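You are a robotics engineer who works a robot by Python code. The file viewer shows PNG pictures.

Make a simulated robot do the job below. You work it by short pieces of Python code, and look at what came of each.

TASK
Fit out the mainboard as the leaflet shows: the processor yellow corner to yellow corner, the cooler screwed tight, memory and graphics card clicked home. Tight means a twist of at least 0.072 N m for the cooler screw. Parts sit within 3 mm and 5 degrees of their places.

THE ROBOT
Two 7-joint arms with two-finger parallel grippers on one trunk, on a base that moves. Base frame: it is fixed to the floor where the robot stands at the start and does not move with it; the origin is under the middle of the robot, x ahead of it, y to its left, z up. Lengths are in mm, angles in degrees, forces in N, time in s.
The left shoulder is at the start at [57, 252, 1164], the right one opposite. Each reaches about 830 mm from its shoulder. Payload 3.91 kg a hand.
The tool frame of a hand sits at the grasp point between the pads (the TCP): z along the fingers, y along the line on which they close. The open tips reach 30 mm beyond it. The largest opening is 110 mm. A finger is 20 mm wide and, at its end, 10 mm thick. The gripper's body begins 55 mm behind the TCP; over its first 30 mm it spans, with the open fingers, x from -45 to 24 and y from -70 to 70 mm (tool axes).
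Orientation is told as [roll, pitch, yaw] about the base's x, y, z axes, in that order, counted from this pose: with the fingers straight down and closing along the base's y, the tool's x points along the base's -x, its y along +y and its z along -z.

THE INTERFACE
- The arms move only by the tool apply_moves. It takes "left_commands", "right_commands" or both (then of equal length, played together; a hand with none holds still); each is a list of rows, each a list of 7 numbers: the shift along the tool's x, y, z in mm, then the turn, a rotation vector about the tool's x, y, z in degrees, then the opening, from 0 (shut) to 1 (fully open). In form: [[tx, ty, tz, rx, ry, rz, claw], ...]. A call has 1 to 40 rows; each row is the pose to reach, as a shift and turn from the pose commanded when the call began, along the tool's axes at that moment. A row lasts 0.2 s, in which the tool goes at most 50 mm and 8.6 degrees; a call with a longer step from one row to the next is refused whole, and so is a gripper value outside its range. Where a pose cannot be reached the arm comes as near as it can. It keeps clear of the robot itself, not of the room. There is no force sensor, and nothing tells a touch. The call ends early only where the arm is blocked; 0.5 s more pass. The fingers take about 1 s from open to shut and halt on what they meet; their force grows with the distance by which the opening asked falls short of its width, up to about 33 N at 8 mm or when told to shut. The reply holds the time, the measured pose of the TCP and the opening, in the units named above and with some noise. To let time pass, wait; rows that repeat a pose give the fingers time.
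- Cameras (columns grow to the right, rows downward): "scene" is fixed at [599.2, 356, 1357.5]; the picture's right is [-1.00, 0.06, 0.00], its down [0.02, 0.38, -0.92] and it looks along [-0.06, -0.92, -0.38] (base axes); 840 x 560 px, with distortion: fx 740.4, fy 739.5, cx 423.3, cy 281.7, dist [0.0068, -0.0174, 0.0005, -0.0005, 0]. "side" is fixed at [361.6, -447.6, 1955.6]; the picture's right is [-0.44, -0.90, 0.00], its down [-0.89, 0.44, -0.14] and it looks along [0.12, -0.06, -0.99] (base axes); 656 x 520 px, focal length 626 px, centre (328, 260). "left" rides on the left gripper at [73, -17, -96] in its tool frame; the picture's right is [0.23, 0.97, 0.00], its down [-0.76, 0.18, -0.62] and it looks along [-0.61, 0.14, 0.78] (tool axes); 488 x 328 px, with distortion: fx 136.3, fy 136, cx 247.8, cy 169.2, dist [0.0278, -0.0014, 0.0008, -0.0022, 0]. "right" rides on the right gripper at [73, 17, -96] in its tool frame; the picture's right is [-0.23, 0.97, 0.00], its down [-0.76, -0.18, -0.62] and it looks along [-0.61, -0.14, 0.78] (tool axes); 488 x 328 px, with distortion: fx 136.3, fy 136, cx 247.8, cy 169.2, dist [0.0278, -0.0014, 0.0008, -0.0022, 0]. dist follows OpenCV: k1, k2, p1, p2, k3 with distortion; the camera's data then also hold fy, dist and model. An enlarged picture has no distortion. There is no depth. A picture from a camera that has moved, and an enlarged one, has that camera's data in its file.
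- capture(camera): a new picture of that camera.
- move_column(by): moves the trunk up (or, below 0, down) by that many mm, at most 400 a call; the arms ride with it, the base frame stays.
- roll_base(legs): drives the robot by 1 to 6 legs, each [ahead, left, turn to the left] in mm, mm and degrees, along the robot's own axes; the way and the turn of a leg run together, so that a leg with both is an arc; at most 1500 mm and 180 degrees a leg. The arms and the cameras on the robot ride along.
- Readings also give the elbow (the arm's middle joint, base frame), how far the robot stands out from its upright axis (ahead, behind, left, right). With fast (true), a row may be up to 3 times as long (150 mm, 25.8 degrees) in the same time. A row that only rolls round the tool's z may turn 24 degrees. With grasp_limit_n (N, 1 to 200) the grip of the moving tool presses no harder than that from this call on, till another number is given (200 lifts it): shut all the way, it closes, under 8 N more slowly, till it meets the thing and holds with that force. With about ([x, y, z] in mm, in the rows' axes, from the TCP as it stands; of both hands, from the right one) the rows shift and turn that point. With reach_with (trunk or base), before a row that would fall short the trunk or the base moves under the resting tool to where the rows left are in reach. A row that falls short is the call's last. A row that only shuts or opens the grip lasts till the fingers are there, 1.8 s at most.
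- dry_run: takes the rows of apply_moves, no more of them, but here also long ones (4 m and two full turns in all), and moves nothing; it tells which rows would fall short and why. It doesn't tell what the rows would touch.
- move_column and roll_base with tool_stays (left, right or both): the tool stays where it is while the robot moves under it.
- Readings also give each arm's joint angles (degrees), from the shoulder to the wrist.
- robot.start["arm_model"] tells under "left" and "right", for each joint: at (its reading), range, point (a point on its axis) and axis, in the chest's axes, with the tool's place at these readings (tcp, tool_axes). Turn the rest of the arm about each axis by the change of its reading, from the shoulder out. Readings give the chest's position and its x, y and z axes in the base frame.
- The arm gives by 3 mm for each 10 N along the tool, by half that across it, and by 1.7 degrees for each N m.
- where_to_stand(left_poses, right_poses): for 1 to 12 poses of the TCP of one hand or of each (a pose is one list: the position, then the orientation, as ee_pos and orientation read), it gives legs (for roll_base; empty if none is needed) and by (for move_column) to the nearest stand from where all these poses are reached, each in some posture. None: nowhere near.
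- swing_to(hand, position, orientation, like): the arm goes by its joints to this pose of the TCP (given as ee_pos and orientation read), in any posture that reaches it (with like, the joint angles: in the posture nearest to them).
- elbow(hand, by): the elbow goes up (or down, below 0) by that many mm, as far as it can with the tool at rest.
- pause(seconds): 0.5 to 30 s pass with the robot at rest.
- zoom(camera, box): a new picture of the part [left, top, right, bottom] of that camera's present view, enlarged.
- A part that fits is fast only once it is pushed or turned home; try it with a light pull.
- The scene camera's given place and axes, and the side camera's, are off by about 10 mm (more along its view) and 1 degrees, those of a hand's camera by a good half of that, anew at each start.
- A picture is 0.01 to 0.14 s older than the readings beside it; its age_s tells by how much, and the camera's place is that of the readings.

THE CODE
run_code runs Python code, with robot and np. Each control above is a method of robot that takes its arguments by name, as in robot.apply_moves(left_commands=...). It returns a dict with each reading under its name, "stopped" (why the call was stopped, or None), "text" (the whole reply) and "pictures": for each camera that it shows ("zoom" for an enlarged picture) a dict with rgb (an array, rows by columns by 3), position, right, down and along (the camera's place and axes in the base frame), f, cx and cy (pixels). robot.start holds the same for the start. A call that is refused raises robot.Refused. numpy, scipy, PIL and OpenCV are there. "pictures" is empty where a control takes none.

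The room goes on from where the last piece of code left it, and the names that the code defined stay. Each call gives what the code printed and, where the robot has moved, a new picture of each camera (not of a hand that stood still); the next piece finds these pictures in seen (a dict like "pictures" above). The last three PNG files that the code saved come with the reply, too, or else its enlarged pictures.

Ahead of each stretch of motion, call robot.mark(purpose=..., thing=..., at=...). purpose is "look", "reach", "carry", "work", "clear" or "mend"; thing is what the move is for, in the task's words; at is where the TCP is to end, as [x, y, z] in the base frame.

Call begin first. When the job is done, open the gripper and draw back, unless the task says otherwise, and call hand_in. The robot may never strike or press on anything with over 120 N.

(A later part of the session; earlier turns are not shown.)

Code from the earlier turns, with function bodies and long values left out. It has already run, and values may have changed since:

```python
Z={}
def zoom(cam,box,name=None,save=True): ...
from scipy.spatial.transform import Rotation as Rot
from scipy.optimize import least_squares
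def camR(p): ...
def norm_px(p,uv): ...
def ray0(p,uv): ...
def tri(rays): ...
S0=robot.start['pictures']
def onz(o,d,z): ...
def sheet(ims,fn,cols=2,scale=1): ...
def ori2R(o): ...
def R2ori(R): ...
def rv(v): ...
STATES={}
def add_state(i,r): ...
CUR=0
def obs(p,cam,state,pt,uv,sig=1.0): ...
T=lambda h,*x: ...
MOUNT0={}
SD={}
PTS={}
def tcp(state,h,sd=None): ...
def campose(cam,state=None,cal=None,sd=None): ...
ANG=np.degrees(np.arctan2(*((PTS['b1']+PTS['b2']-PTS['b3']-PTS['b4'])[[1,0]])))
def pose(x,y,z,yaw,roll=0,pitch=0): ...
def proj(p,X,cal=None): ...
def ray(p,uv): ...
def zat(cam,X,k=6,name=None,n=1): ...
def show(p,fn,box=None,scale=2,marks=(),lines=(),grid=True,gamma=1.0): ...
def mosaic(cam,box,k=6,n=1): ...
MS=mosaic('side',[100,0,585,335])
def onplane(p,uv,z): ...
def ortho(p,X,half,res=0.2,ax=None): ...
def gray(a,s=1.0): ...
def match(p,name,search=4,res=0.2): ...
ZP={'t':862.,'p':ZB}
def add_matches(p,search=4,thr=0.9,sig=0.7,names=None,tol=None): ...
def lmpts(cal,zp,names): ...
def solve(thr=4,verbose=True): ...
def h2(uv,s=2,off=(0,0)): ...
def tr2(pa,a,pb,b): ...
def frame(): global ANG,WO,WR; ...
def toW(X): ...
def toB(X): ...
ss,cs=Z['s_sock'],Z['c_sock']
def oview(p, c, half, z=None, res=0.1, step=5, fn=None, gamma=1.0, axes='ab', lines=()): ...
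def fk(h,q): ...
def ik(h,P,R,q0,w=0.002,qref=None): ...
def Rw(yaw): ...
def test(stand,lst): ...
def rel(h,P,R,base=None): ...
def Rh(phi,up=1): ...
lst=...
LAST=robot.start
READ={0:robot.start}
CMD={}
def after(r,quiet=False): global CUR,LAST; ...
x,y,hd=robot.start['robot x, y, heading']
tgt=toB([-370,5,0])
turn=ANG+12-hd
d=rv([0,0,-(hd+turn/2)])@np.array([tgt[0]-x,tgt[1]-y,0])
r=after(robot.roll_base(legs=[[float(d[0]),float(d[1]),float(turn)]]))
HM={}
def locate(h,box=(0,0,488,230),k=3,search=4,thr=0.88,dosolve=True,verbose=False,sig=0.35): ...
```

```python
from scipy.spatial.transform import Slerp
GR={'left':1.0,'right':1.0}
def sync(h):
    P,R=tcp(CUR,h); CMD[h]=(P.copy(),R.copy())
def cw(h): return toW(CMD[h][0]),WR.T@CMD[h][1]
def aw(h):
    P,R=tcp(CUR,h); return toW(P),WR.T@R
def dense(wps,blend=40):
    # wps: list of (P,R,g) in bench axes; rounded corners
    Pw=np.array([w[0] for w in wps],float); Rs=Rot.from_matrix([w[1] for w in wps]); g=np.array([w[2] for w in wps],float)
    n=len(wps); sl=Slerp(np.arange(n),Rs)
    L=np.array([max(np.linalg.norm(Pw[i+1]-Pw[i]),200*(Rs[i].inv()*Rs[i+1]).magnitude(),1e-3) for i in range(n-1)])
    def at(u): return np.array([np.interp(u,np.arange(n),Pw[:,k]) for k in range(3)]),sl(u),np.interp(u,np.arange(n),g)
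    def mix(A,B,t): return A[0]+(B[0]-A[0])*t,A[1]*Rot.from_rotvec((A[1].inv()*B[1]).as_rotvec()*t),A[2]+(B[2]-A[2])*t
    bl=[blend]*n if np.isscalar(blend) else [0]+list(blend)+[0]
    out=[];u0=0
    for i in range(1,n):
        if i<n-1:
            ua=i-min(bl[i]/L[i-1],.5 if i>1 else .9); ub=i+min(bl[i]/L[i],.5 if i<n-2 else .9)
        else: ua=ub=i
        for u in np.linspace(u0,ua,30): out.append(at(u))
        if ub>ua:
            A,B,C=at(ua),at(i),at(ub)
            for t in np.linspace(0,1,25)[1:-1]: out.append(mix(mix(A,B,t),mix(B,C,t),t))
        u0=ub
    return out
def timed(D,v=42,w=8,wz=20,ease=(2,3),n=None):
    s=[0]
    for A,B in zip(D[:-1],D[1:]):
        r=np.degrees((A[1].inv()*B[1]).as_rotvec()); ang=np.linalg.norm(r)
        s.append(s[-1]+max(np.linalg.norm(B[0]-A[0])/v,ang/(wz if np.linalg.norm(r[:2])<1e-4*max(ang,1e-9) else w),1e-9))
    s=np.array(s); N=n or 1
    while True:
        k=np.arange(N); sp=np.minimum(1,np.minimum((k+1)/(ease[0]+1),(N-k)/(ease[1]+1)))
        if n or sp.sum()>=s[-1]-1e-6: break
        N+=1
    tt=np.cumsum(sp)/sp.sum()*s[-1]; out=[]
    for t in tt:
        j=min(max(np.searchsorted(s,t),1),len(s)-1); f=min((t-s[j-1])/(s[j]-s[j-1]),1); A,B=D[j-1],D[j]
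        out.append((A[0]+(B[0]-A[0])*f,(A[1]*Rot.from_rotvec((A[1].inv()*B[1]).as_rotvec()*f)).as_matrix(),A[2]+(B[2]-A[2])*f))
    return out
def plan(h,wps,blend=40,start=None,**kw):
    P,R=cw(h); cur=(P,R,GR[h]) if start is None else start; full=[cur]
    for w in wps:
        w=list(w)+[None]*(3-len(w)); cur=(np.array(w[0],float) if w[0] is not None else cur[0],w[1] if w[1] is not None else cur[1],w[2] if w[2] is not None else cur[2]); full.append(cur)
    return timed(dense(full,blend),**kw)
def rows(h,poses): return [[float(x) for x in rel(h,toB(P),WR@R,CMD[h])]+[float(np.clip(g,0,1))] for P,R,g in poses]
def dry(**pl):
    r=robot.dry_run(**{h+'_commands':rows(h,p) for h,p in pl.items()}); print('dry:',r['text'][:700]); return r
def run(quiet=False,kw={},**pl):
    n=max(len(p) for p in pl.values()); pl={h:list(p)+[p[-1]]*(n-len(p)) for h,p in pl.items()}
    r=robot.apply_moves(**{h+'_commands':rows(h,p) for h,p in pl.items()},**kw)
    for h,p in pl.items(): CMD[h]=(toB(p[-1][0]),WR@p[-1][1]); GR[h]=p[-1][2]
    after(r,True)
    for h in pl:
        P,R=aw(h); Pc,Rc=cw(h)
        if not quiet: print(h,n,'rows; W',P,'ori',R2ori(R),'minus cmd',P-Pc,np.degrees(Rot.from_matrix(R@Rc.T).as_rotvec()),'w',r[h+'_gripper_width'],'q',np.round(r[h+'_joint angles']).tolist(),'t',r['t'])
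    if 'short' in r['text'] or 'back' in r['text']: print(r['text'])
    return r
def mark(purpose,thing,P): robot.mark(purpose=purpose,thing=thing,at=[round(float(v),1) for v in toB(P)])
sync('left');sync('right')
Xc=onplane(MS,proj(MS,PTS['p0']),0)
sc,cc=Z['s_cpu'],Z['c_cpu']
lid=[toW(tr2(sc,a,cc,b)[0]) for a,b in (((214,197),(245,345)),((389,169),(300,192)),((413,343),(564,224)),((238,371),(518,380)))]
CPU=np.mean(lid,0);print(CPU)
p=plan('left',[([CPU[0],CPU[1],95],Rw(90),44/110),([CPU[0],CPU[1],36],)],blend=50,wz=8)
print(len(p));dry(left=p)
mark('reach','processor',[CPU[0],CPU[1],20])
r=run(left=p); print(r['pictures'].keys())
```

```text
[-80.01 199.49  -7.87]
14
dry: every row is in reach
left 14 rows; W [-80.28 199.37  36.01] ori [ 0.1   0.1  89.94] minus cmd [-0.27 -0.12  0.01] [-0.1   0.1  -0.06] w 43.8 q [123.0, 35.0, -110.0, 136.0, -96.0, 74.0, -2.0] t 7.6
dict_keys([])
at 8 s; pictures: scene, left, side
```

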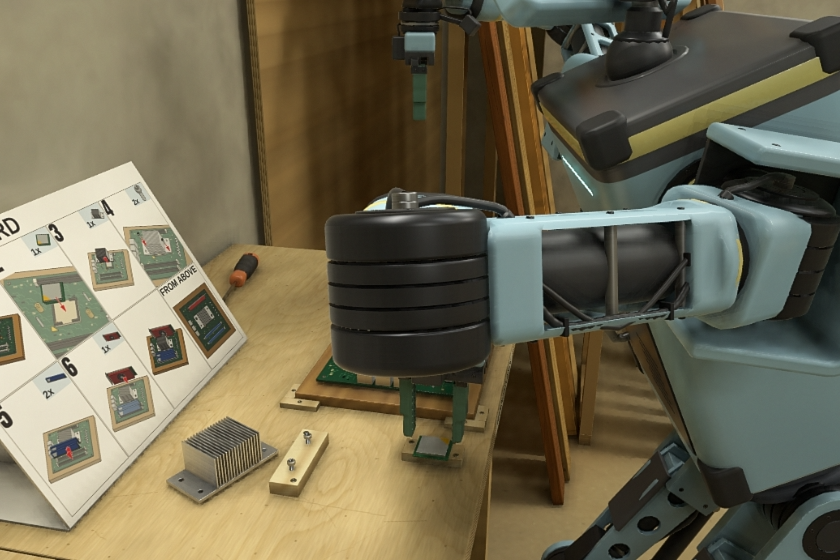

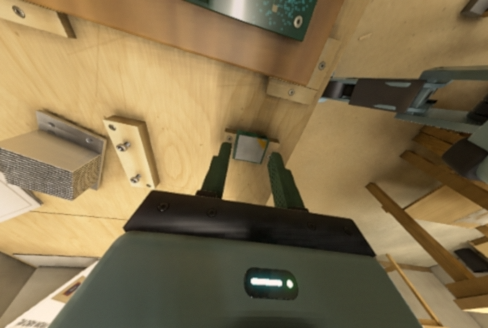

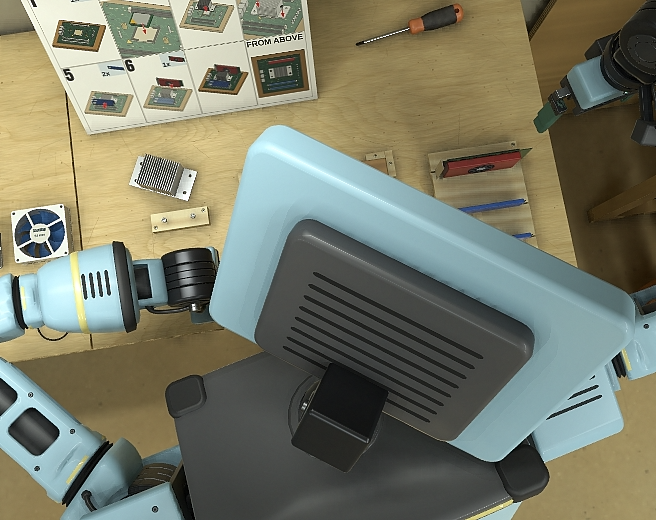

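```python
locate('left',(0,0,380,220),3,verbose=True)
def tw(h,x,state=None):
    P,R=tcp(CUR if state is None else state,h); return P+np.array(x,float)@R.T
def fingers(h,w,L=15):
    out=[]
    for s in(-1,1):
        out.append(tw(h,[[-10,s*w/2,30-L],[-10,s*w/2,30],[10,s*w/2,30],[10,s*w/2,30-L]]))
        out.append(tw(h,[[-10,s*w/2,30],[-10,s*(w/2+10),30],[10,s*(w/2+10),30],[10,s*w/2,30]]))
    return out
def rect(c,ha,hb,R=np.eye(3)): return toB(np.array(c)+np.array([[ha,hb,0],[ha,-hb,0],[-ha,-hb,0],[-ha,hb,0],[ha,hb,0]])@R.T)
a=zat('left',tw('left',[0,0,35]),6,'l2',3); b=zat('scene',tw('left',[0,0,30]),6,'c2',3)
L=fingers('left',44)+[rect(CPU,16.3,16.3)]
show(a,'a.png',scale=3,lines=L,gamma=.7);show(b,'b.png',box=(170,100,670,480),scale=3,lines=L,gamma=.7);
```

```text
scene [ 6.59 20.81  5.8   0.22  1.95  0.37] +- [1.21 1.25 0.64 0.01 0.07 0.03]
side [-4.92  6.46 -6.87  0.21  0.32 -0.02] +- [0.81 0.83 1.23 0.04 0.04 0.08]
left [ 7.58 -4.24 -4.69  0.03 -0.28 -0.05] +- [0.45 0.44 0.5  0.1  0.1  0.1 ]
right [ 6.02  8.38  7.82  0.36 -0.15 -0.08] +- [0.46 0.54 0.51 0.11 0.11 0.12]
{'t': np.float64(859.440173795465), 'p': np.float64(883.454547083294)} {'t': np.float64(0.6433295093924115), 'p': np.float64(0.6215555549051262)}
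(0, 'left') [-0.26 -0.42  0.19  0.01  0.02  0.07]
(0, 'right') [-0.38  0.33 -0.44  0.03  0.11 -0.04]
(1, 'left') [ 0.23  0.27  0.67 -0.01  0.01 -0.1 ]
(1, 'right') [ 0.21  0.46 -0.12  0.   -0.09  0.  ]
(2, 'left') [ 0.18 -0.86 -0.27  0.02 -0.02  0.01]
('scene', 0) 75 rms 0.14; ('left', 1) 91 rms 0.18; ('right', 1) 73 rms 0.13; ('left', 2) 6 rms 0.12; dropped 0
tool res [('right', 0, [-1.4, -0.3]), ('left', 0, [1.1, 0.8]), ('left', 0, [-1.4, -0.0])]
left 6 marks; TCP W [-79.55 198.37  35.58] ori [ 0.09  0.08 89.94]  corr [ 0.18 -0.86 -0.27  0.02 -0.02  0.01]
at 8 s; pictures: a.png, b.png
```

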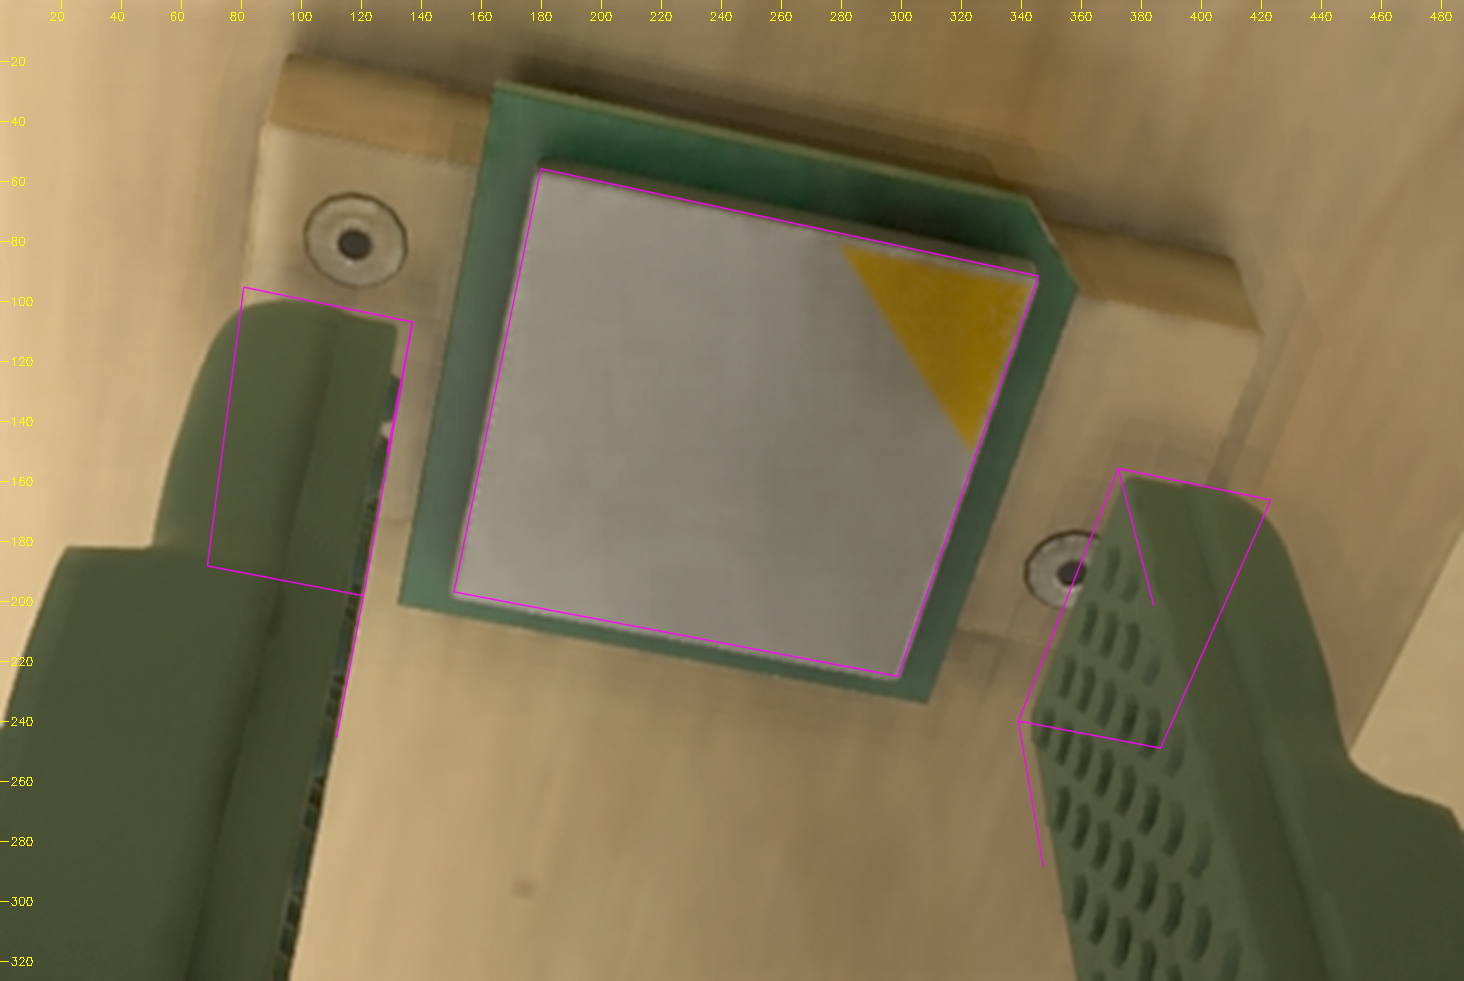

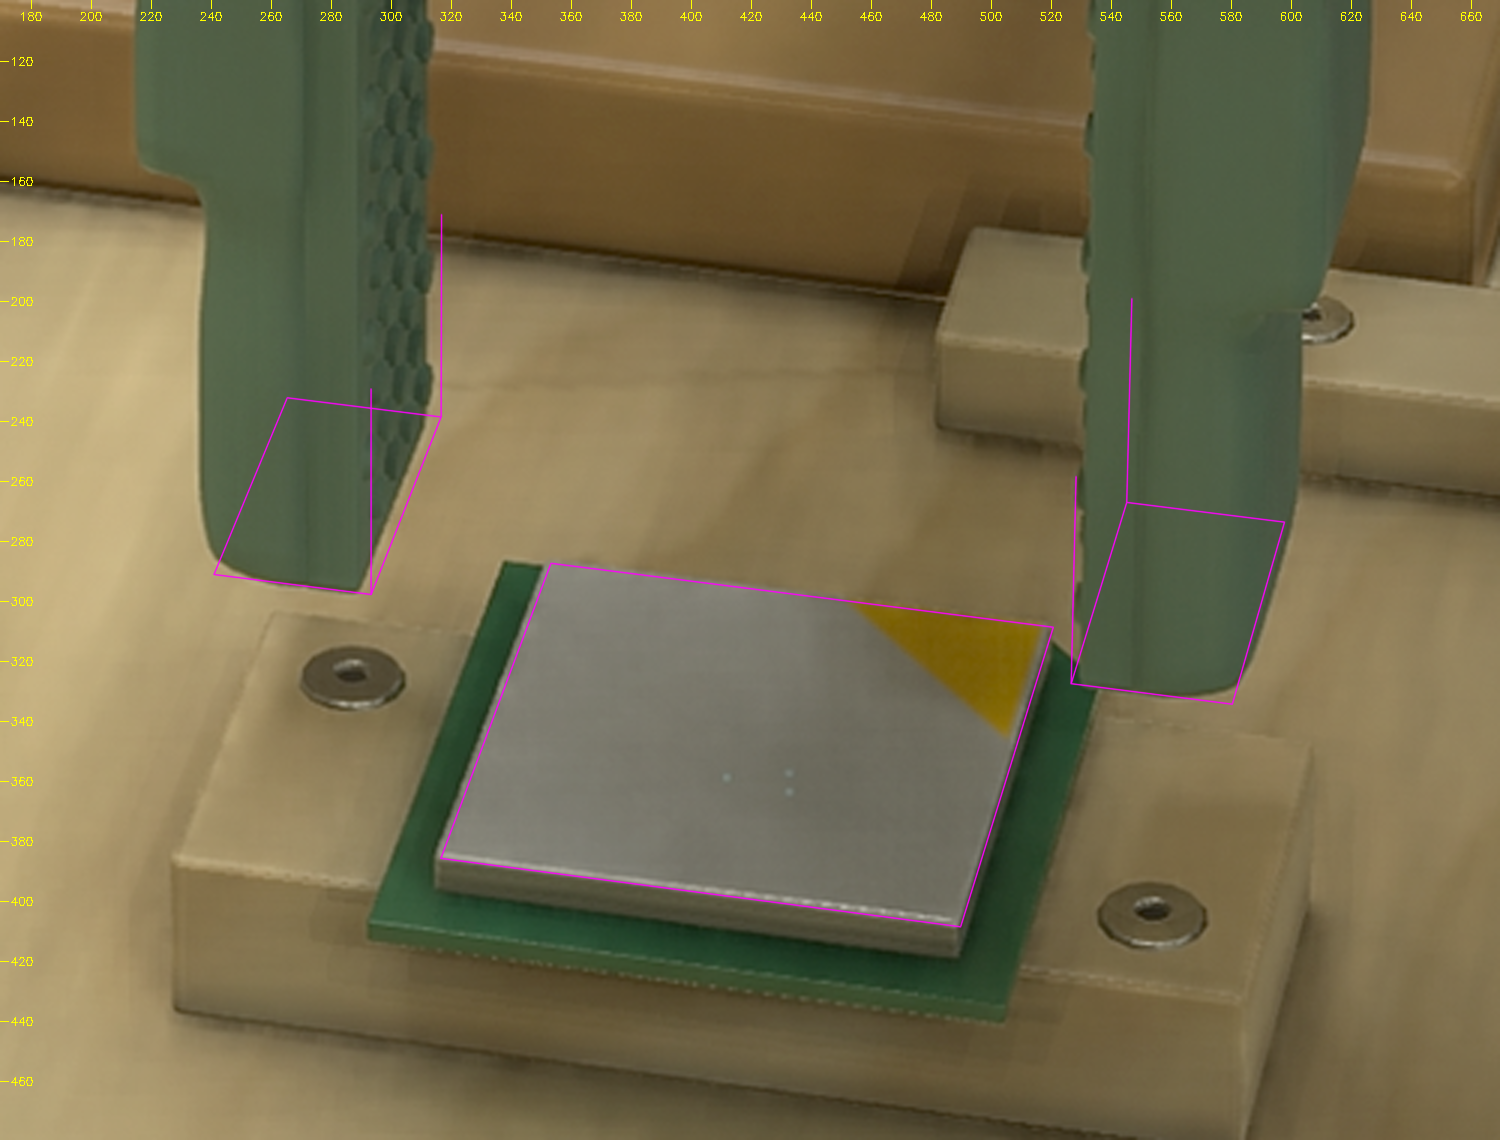

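```python
sync('left')
lid=[toW(tr2(sc,a,cc,b)[0]) for a,b in (((214,197),(245,345)),((389,169),(300,192)),((413,343),(564,224)),((238,371),(518,380)))]
CPU=np.mean(lid,0);print(CPU)
G=np.array([CPU[0],CPU[1],20.0])
p=plan('left',[(G,Rw(90),38/110)],v=8)
mark('reach','processor',G)
r=run(left=p)
a=zat('left',tw('left',[0,0,30]),6,'l3',2); b=zat('scene',tw('left',[0,0,30]),6,'c3',2)
locate('left',(0,0,380,220),3,thr=.8)
L=fingers('left',38)+[rect(CPU,16.3,16.3)]
show(a,'a.png',scale=2,lines=L,gamma=.7);show(b,'b.png',box=(220,150,620,400),scale=3,lines=L,gamma=.7);
```

```text
[-80.   199.47  -7.87]
left 5 rows; W [-80.72 200.48  21.95] ori [ 0.1   0.1  89.92] minus cmd [-0.72  1.    1.95] [-0.1   0.1  -0.08] w 37.6 q [121.0, 35.0, -111.0, 135.0, -98.0, 74.0, -2.0] t 9.2
left 6 marks; TCP W [-80.15 199.7   21.34] ori [ 0.15  0.09 89.91]  corr [ 0.18 -0.71 -0.44  0.03  0.04  0.  ]
at 9 s; pictures: scene, left, side, a.png, b.png
```

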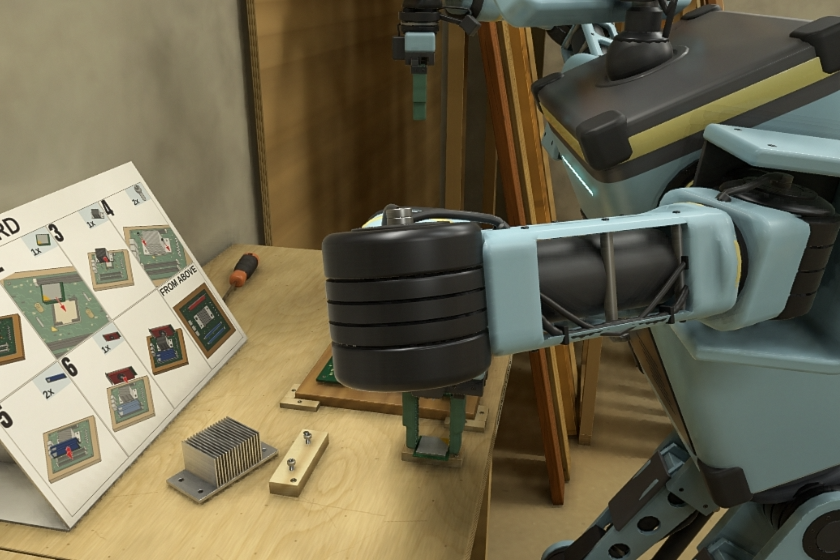

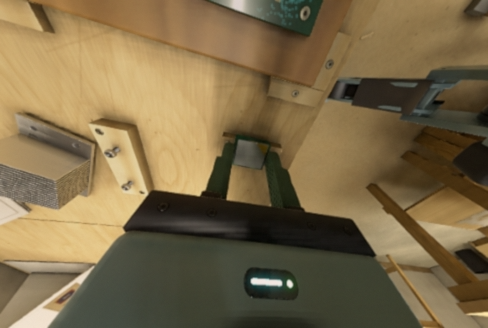

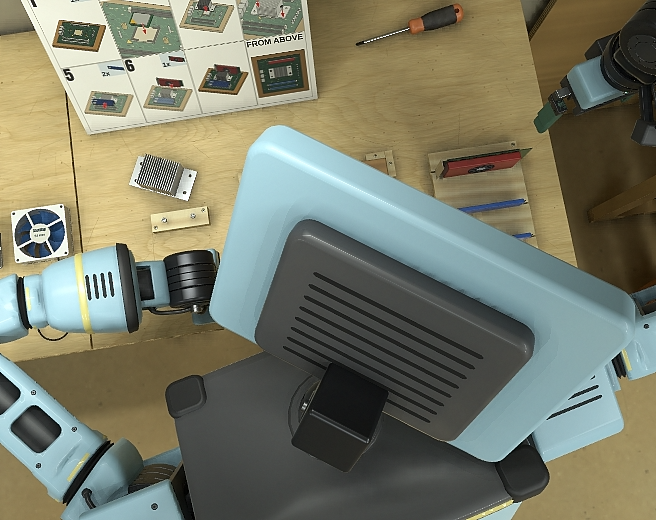

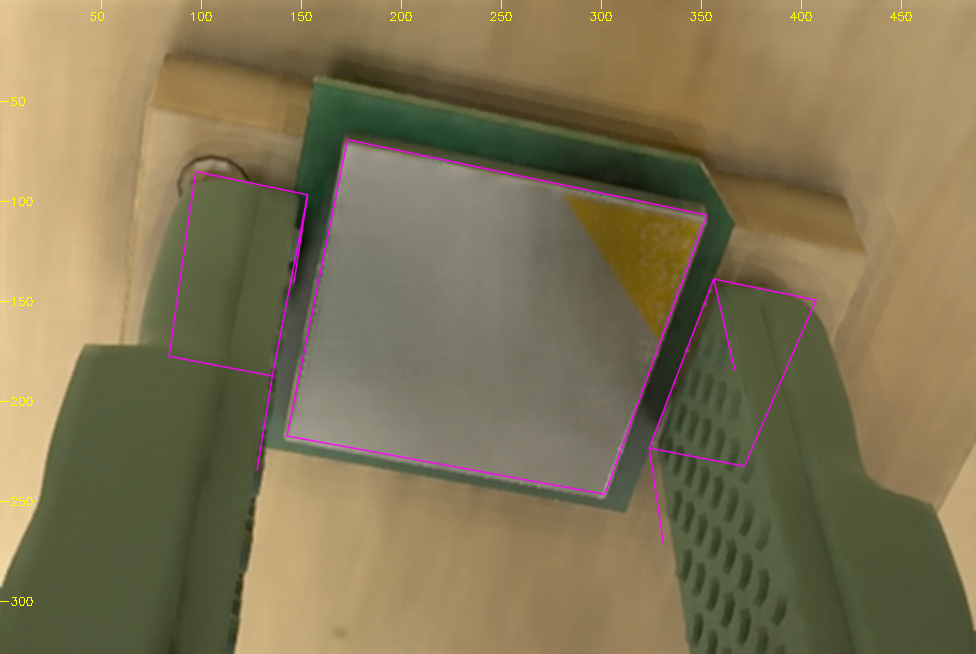

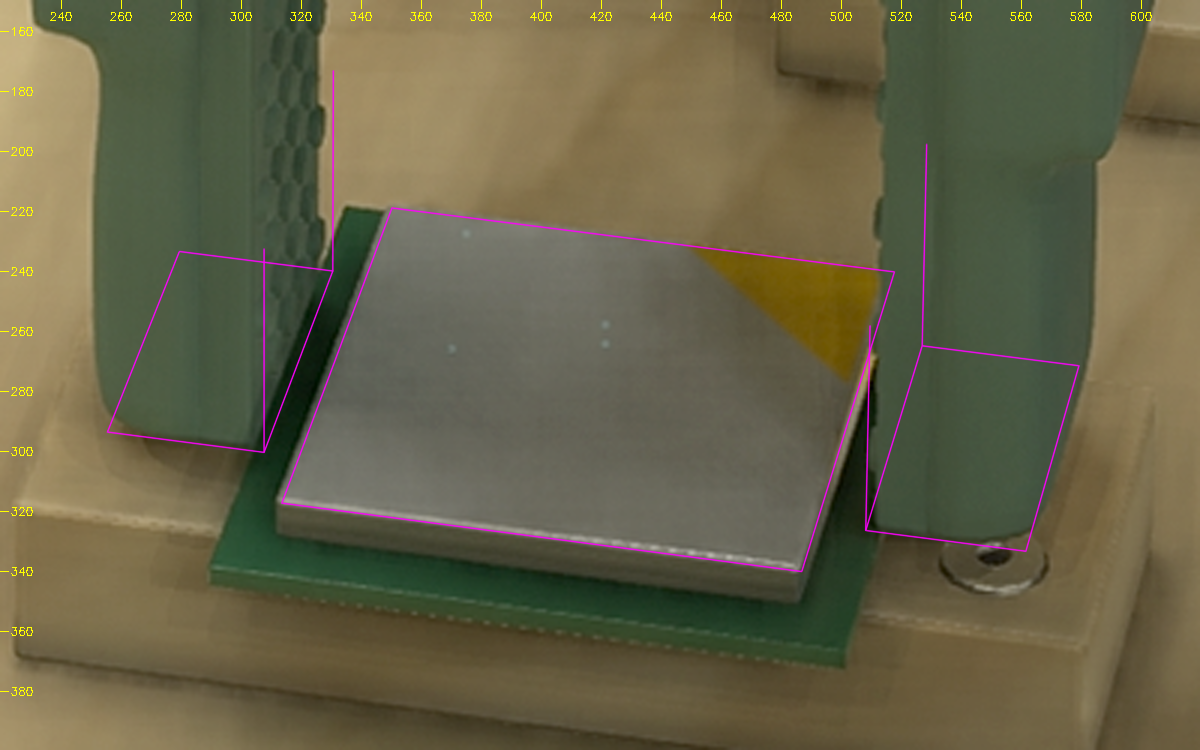

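```python
sync('left')
P,R=cw('left')
r=run(left=[(np.array([P[0]+.1,P[1]-.1,20.0]),R,38/110)]*2)
b=zat('scene',toB([CPU[0],CPU[1],-9]),6,'c4',2)
locate('left',(0,0,380,220),3,thr=.8)
L=fingers('left',38)+[rect(CPU,16.3,16.3)]
show(b,'b.png',box=(220,150,620,400),scale=3,lines=L,gamma=.7);
```

```text
left 2 rows; W [-79.73 199.11  20.37] ori [ 0.1   0.1  89.91] minus cmd [ 0.32 -0.49  0.37] [-0.01 -0.05 -0.  ] w 37.6 q [121.0, 35.0, -111.0, 135.0, -98.0, 74.0, -2.0] t 9.7
left 6 marks; TCP W [-79.99 199.6   20.41] ori [ 0.12  0.07 89.92]  corr [-0.06  0.45  0.02  0.03  0.01  0.01]
at 10 s; pictures: scene, side, b.png
```

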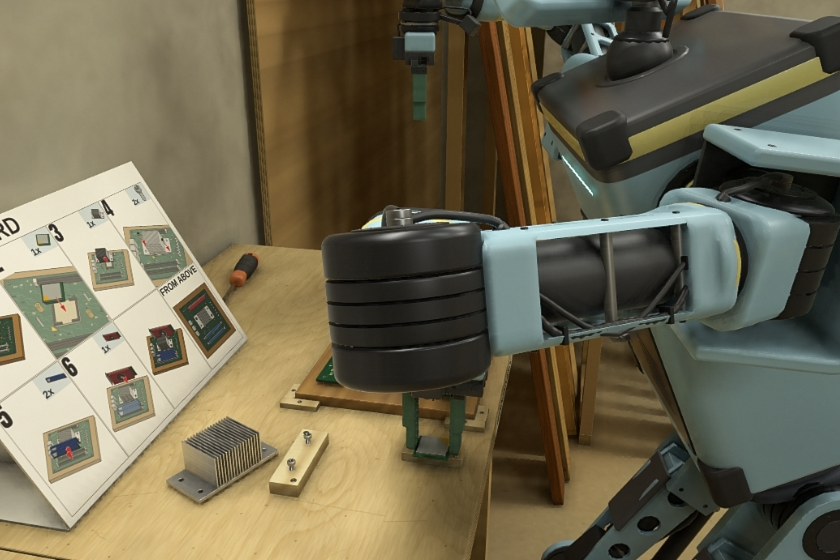

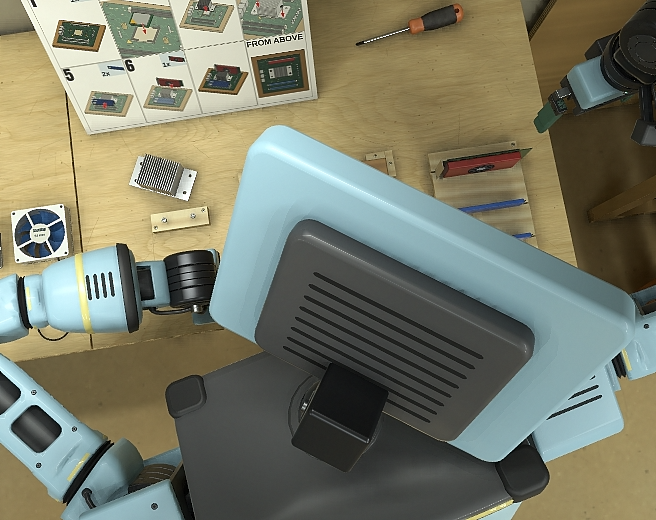

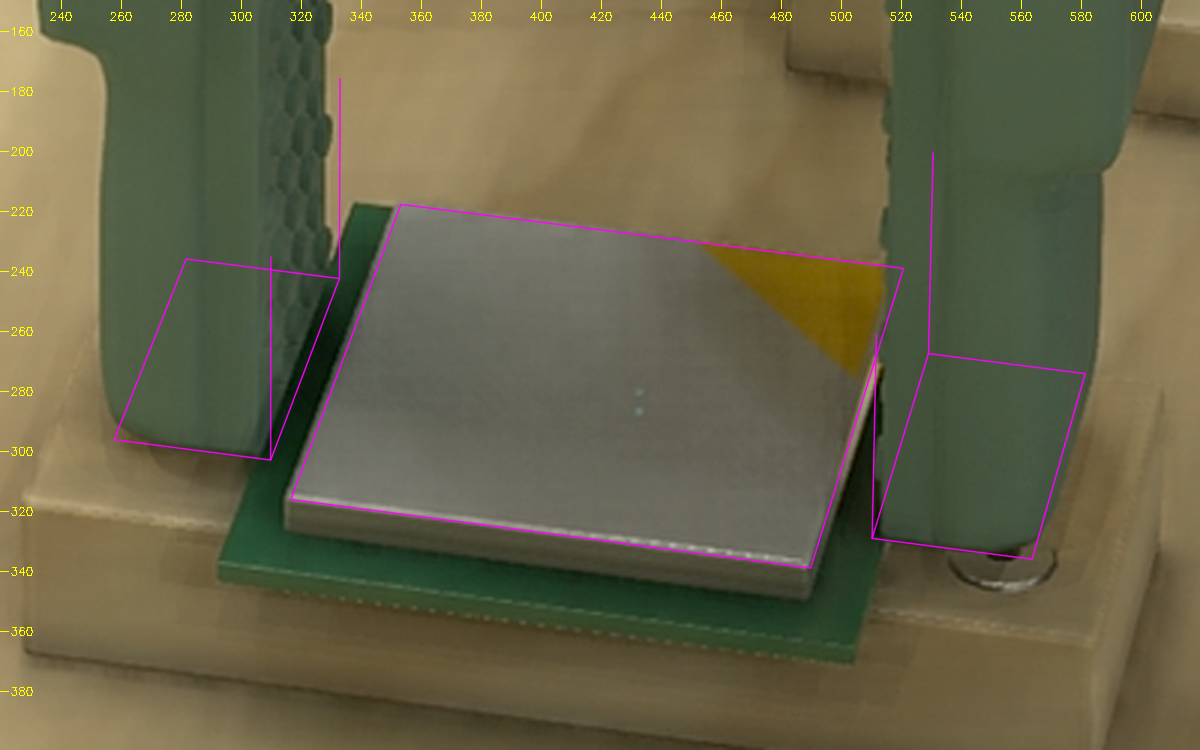

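```python
P,R=cw('left'); P=P+[0,0,-0.3]
r=run(left=[(P,R,38/110),(P,R,0.0)],kw=dict(grasp_limit_n=15))
b=zat('scene',toB([CPU[0],CPU[1],-9]),6,'c5',2); a=zat('left',tw('left',[0,0,30]),6,'l5',2)
locate('left',(0,0,380,220),3,thr=.8)
L=fingers('left',32.6)+[rect(CPU,16.3,16.3)]
show(a,'a.png',scale=2,lines=L,gamma=.7);show(b,'b.png',box=(220,150,620,400),scale=3,lines=L,gamma=.7);
```

```text
left 2 rows; W [-79.85 199.7   20.29] ori [ 0.    0.1  89.92] minus cmd [0.26 0.02 0.57] [-0.01 -0.15 -0.  ] w 32.3 q [121.0, 35.0, -111.0, 135.0, -98.0, 74.0, -2.0] t 10.8
left 6 marks; TCP W [-80.03 200.12  20.19] ori [ 0.04  0.05 89.9 ]  corr [-0.02  0.39 -0.09  0.06  0.02 -0.02]
at 11 s; pictures: scene, left, side, a.png, b.png
```

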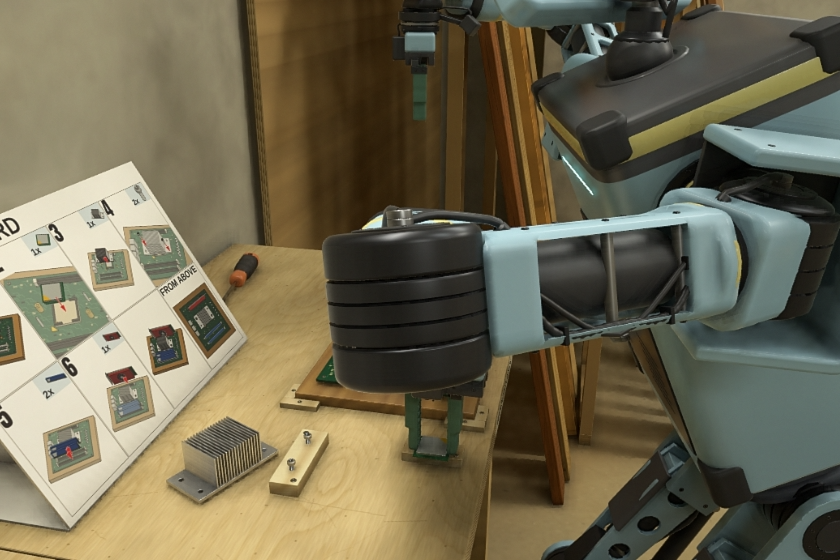

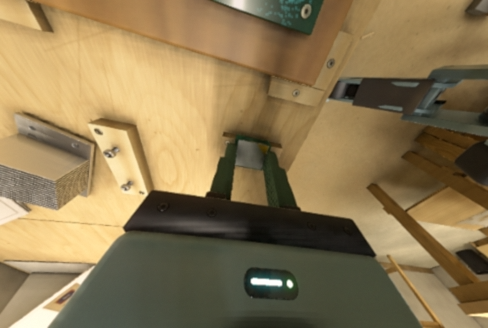

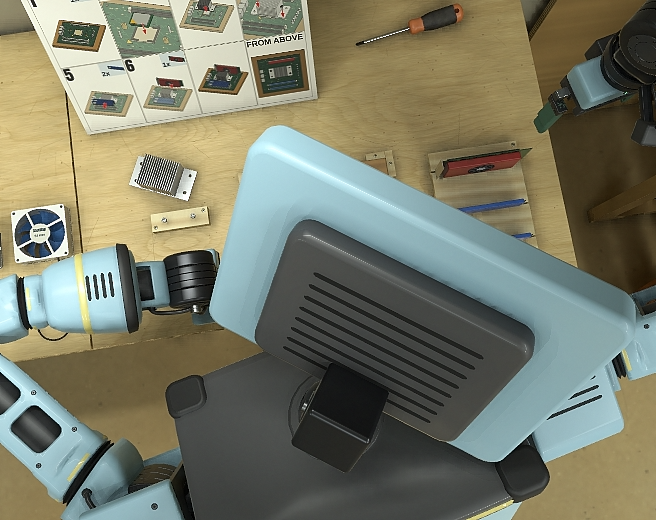

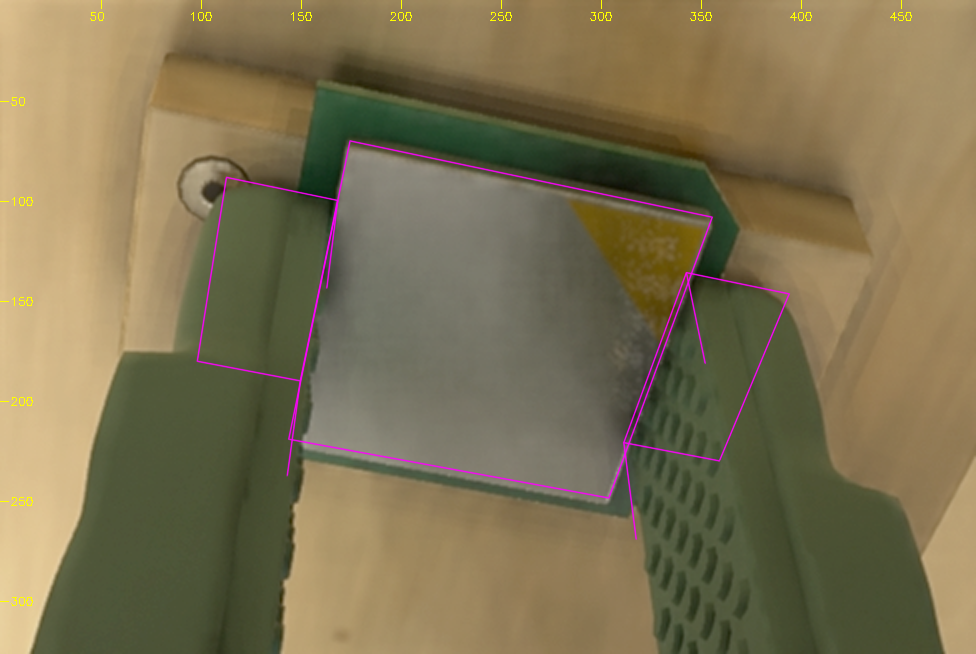

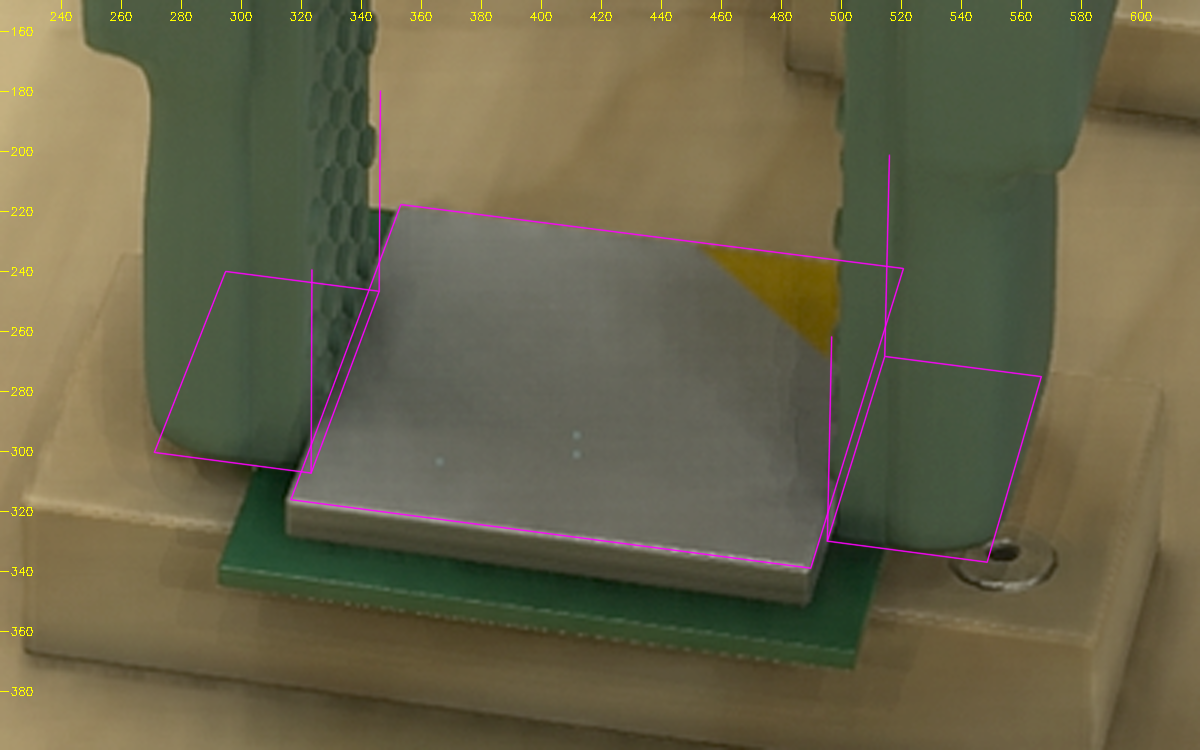

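```python
sync('left'); P,R=cw('left')
p=plan('left',[([P[0],P[1],78],),([12,0,78],Rw(0)),([12,0,42],)],blend=[35,25],v=36,wz=8,w=8,ease=(3,4))
print(len(p));dry(left=p)
mark('carry','processor',[12,0,35.2])
r=run(left=p)
locate('left',(60,0,440,220),3)
b=zat('scene',toB([12,0,8]),6,'c6',3); a=zat('left',tw('left',[0,0,32]),6,'l6',3)
L=[rect([12,0,5.5],20.3,20.3)]
show(a,'a.png',scale=3,lines=L,gamma=.7);show(b,'b.png',box=(220,150,620,400),scale=3,lines=L,gamma=.7);
```

```text
17
dry: every row is in reach
left 17 rows; W [13.16  0.62 40.78] ori [0.   0.   0.02] minus cmd [ 1.16  0.62 -1.22] [0.   0.   0.02] w 32.3 q [118.0, -2.0, -102.0, 98.0, -88.0, 78.0, -93.0] t 14.5
left 32 marks; TCP W [12.78  0.86 39.78] ori [ 0.03 -0.01  0.03]  corr [-0.28  0.26 -0.89  0.03 -0.02  0.01]
at 15 s; pictures: scene, left, side, a.png, b.png
```

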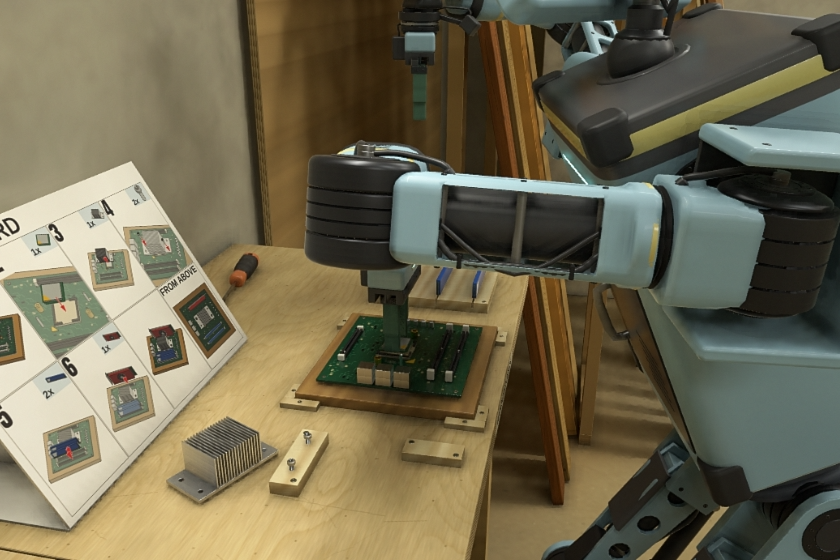

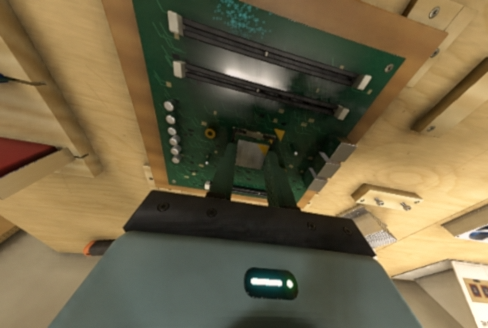

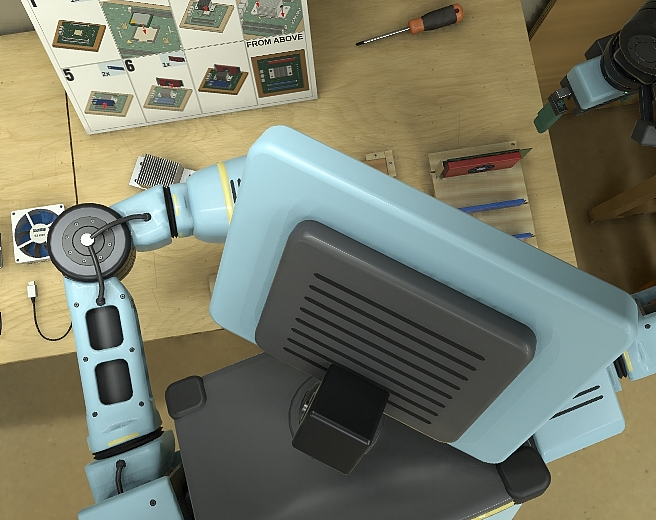

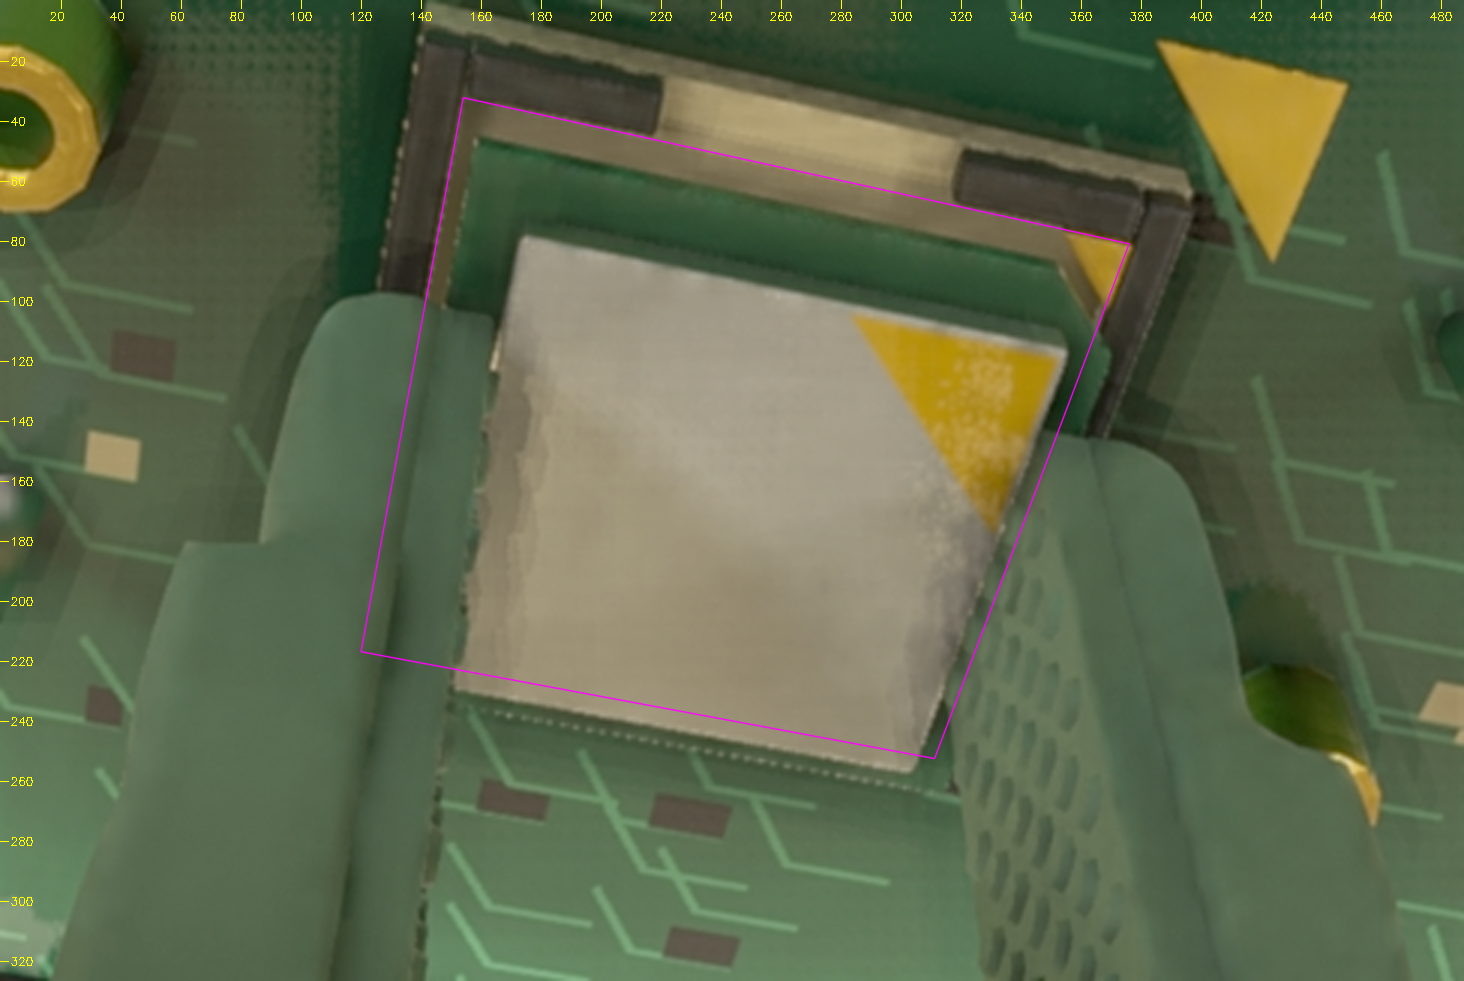

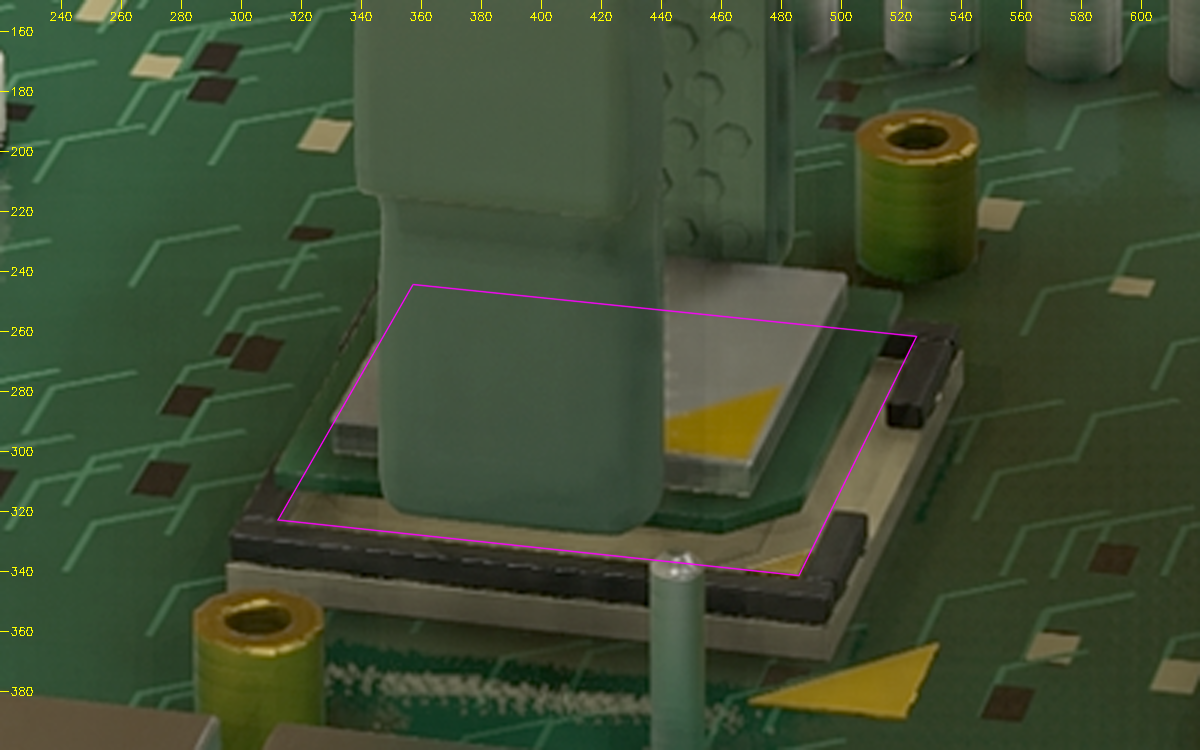

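```python
def fitpose(ob,P0,R0_,tilt=0.5,yaw=5,pos=(10,10,10),verbose=True):
    def f(x):
        R=rv(x[3:])@R0_; out=[]
        for p,m,uv in ob: out.append(proj(p,toB(P0+x[:3]+R@np.array(m,float)))-uv)
        return np.r_[np.concatenate(out),x[3:]/[tilt,tilt,yaw],x[:3]/pos]
    s=least_squares(f,np.zeros(6),loss='soft_l1')
    if verbose: print('res',s.fun[:-6].round(1)); print('pos',P0+s.x[:3],'rot',s.x[3:],'sd',np.sqrt(np.diag(np.linalg.inv(s.jac.T@s.jac))))
    return P0+s.x[:3],rv(s.x[3:])@R0_
A,B=Z['l6'],Z['c6']; o=(220,150)
ob=[(A,(-16.3,-16.3,4.6),h2((522,237),3)),(A,(-16.3,16.3,4.6),h2((1067,348),3)),(A,(16.3,16.3,4.6),h2((913,772),3)),(A,(-19.8,-19.8,1.6),h2((476,144),3)),
(B,(16.3,16.3,4.6),h2((332,421),3,o)),(B,(-16.3,16.3,4.6),h2((752,463),3,o)),(B,(-16.3,-16.3,4.6),h2((847,273),3,o)),(B,(19.8,19.8,1.6),h2((275,469),3,o)),(B,(-19.8,-19.8,1.6),h2((901,291),3,o))]
Pc,Rc=fitpose(ob,np.array([12,0,7.]),np.eye(3))
print(aw('left')[0]-Pc)
for k,(u,v) in dict(sTL=((474,395),(594,673)),sTR=((792,347),(695,496)),sBR=((841,661),(1078,535)),sBL=((523,710),(993,716))).items(): print(k,toW(onplane(ss,h2(u),ZP['p']+5.5)))
L=[rect(Pc+[0,0,4.6],16.3,16.3,Rc),rect(Pc+[0,0,1.6],19.8,19.8,Rc),rect([12,0,5.5],23.2,23.2)]
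show(A,'a.png',scale=3,lines=L,gamma=.7);
```

```text
res [-0.1  0.3  0.2  1.5 -0.4  0.7 -0.3  0.7  0.9 -0.2  0.3  0.5  0.5  0.3  1.2  0.9  0.4  0.7]
pos [12.32  0.71  8.13] rot [-0.07 -0.08  0.11] sd [0.11 0.11 0.14 0.36 0.36 0.26]
[ 0.47  0.14 31.65]
sTL [35.21 23.31  5.5 ]
sTR [ 35.19 -23.09   5.5 ]
sBR [-11.37 -22.85   5.5 ]
sBL [-11.43  23.29   5.5 ]
at 15 s; pictures: a.png
```

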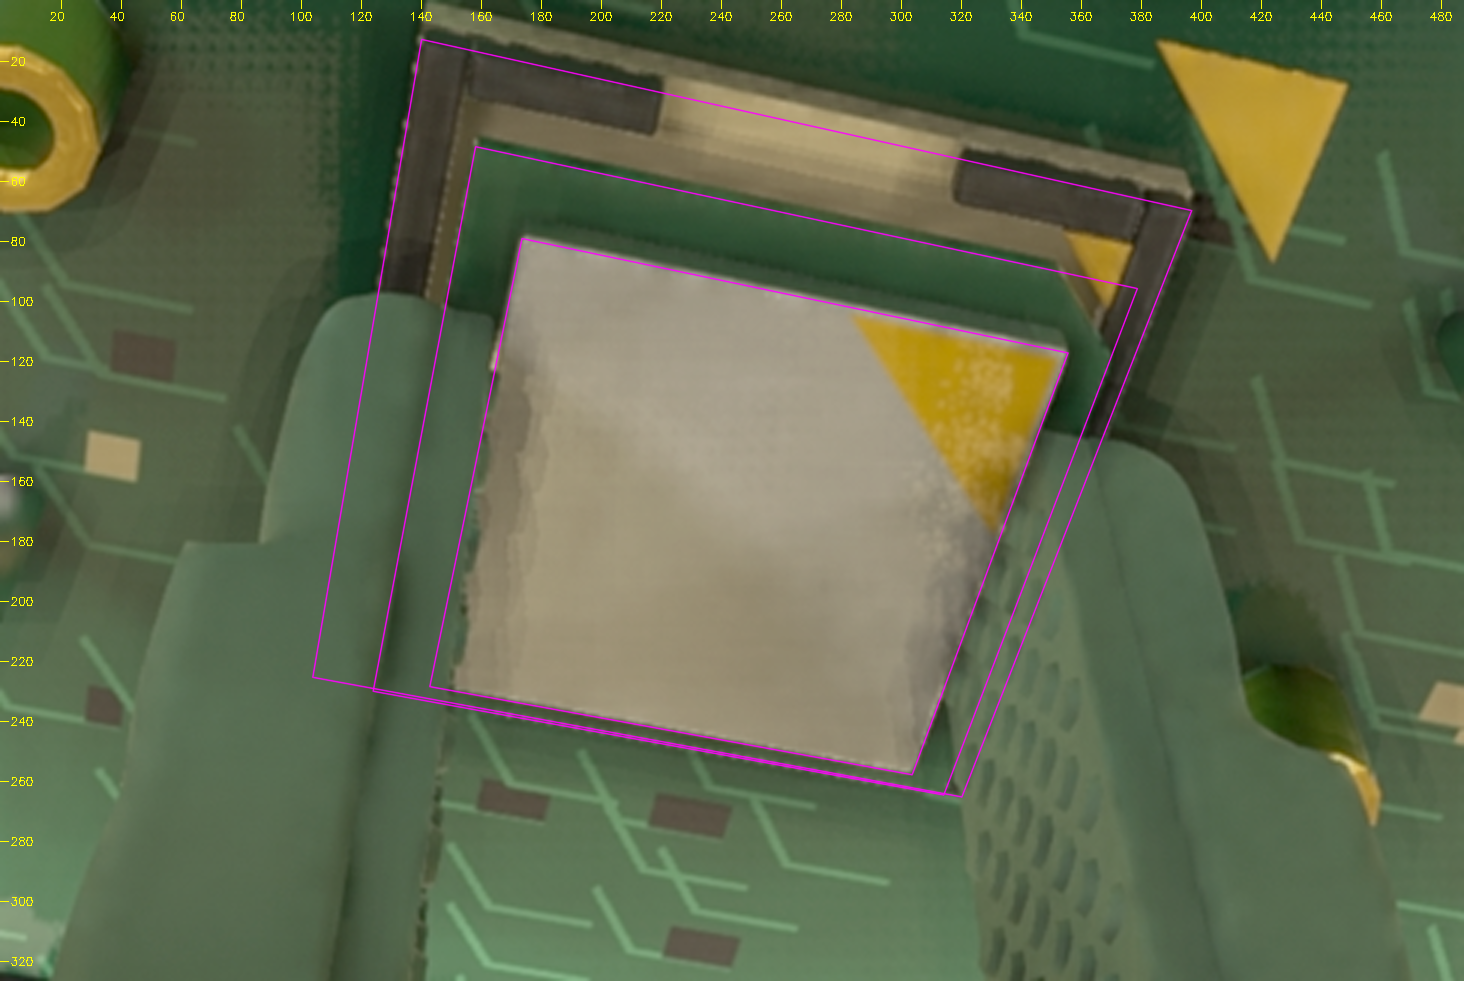

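```python
OFF=aw('left')[0]-Pc
sync('left'); P,R=cw('left')
T_=np.array([11.92,0.1,6.2])+OFF
r=run(left=[((P+T_)/2,Rw(-0.05),0),(T_,Rw(-0.05),0)])
locate('left',(100,0,400,200),3); print('cpu',aw('left')[0]-OFF)
```

```text
left 2 rows; W [14.33  0.54 39.47] ori [0.   0.   0.12] minus cmd [1.94 0.3  1.62] [0.   0.   0.17] w 32.1 q [118.0, -2.0, -102.0, 98.0, -88.0, 78.0, -93.0] t 15.1
left 25 marks; TCP W [13.16  0.14 38.98] ori [ 0.03 -0.03  0.06]  corr [-1.09 -0.08 -0.44  0.02 -0.04 -0.04]
cpu [12.69 -0.    7.33]
at 15 s; pictures: scene, side, 224_zoom.png, 225_zoom.png, 226_zoom.png
```

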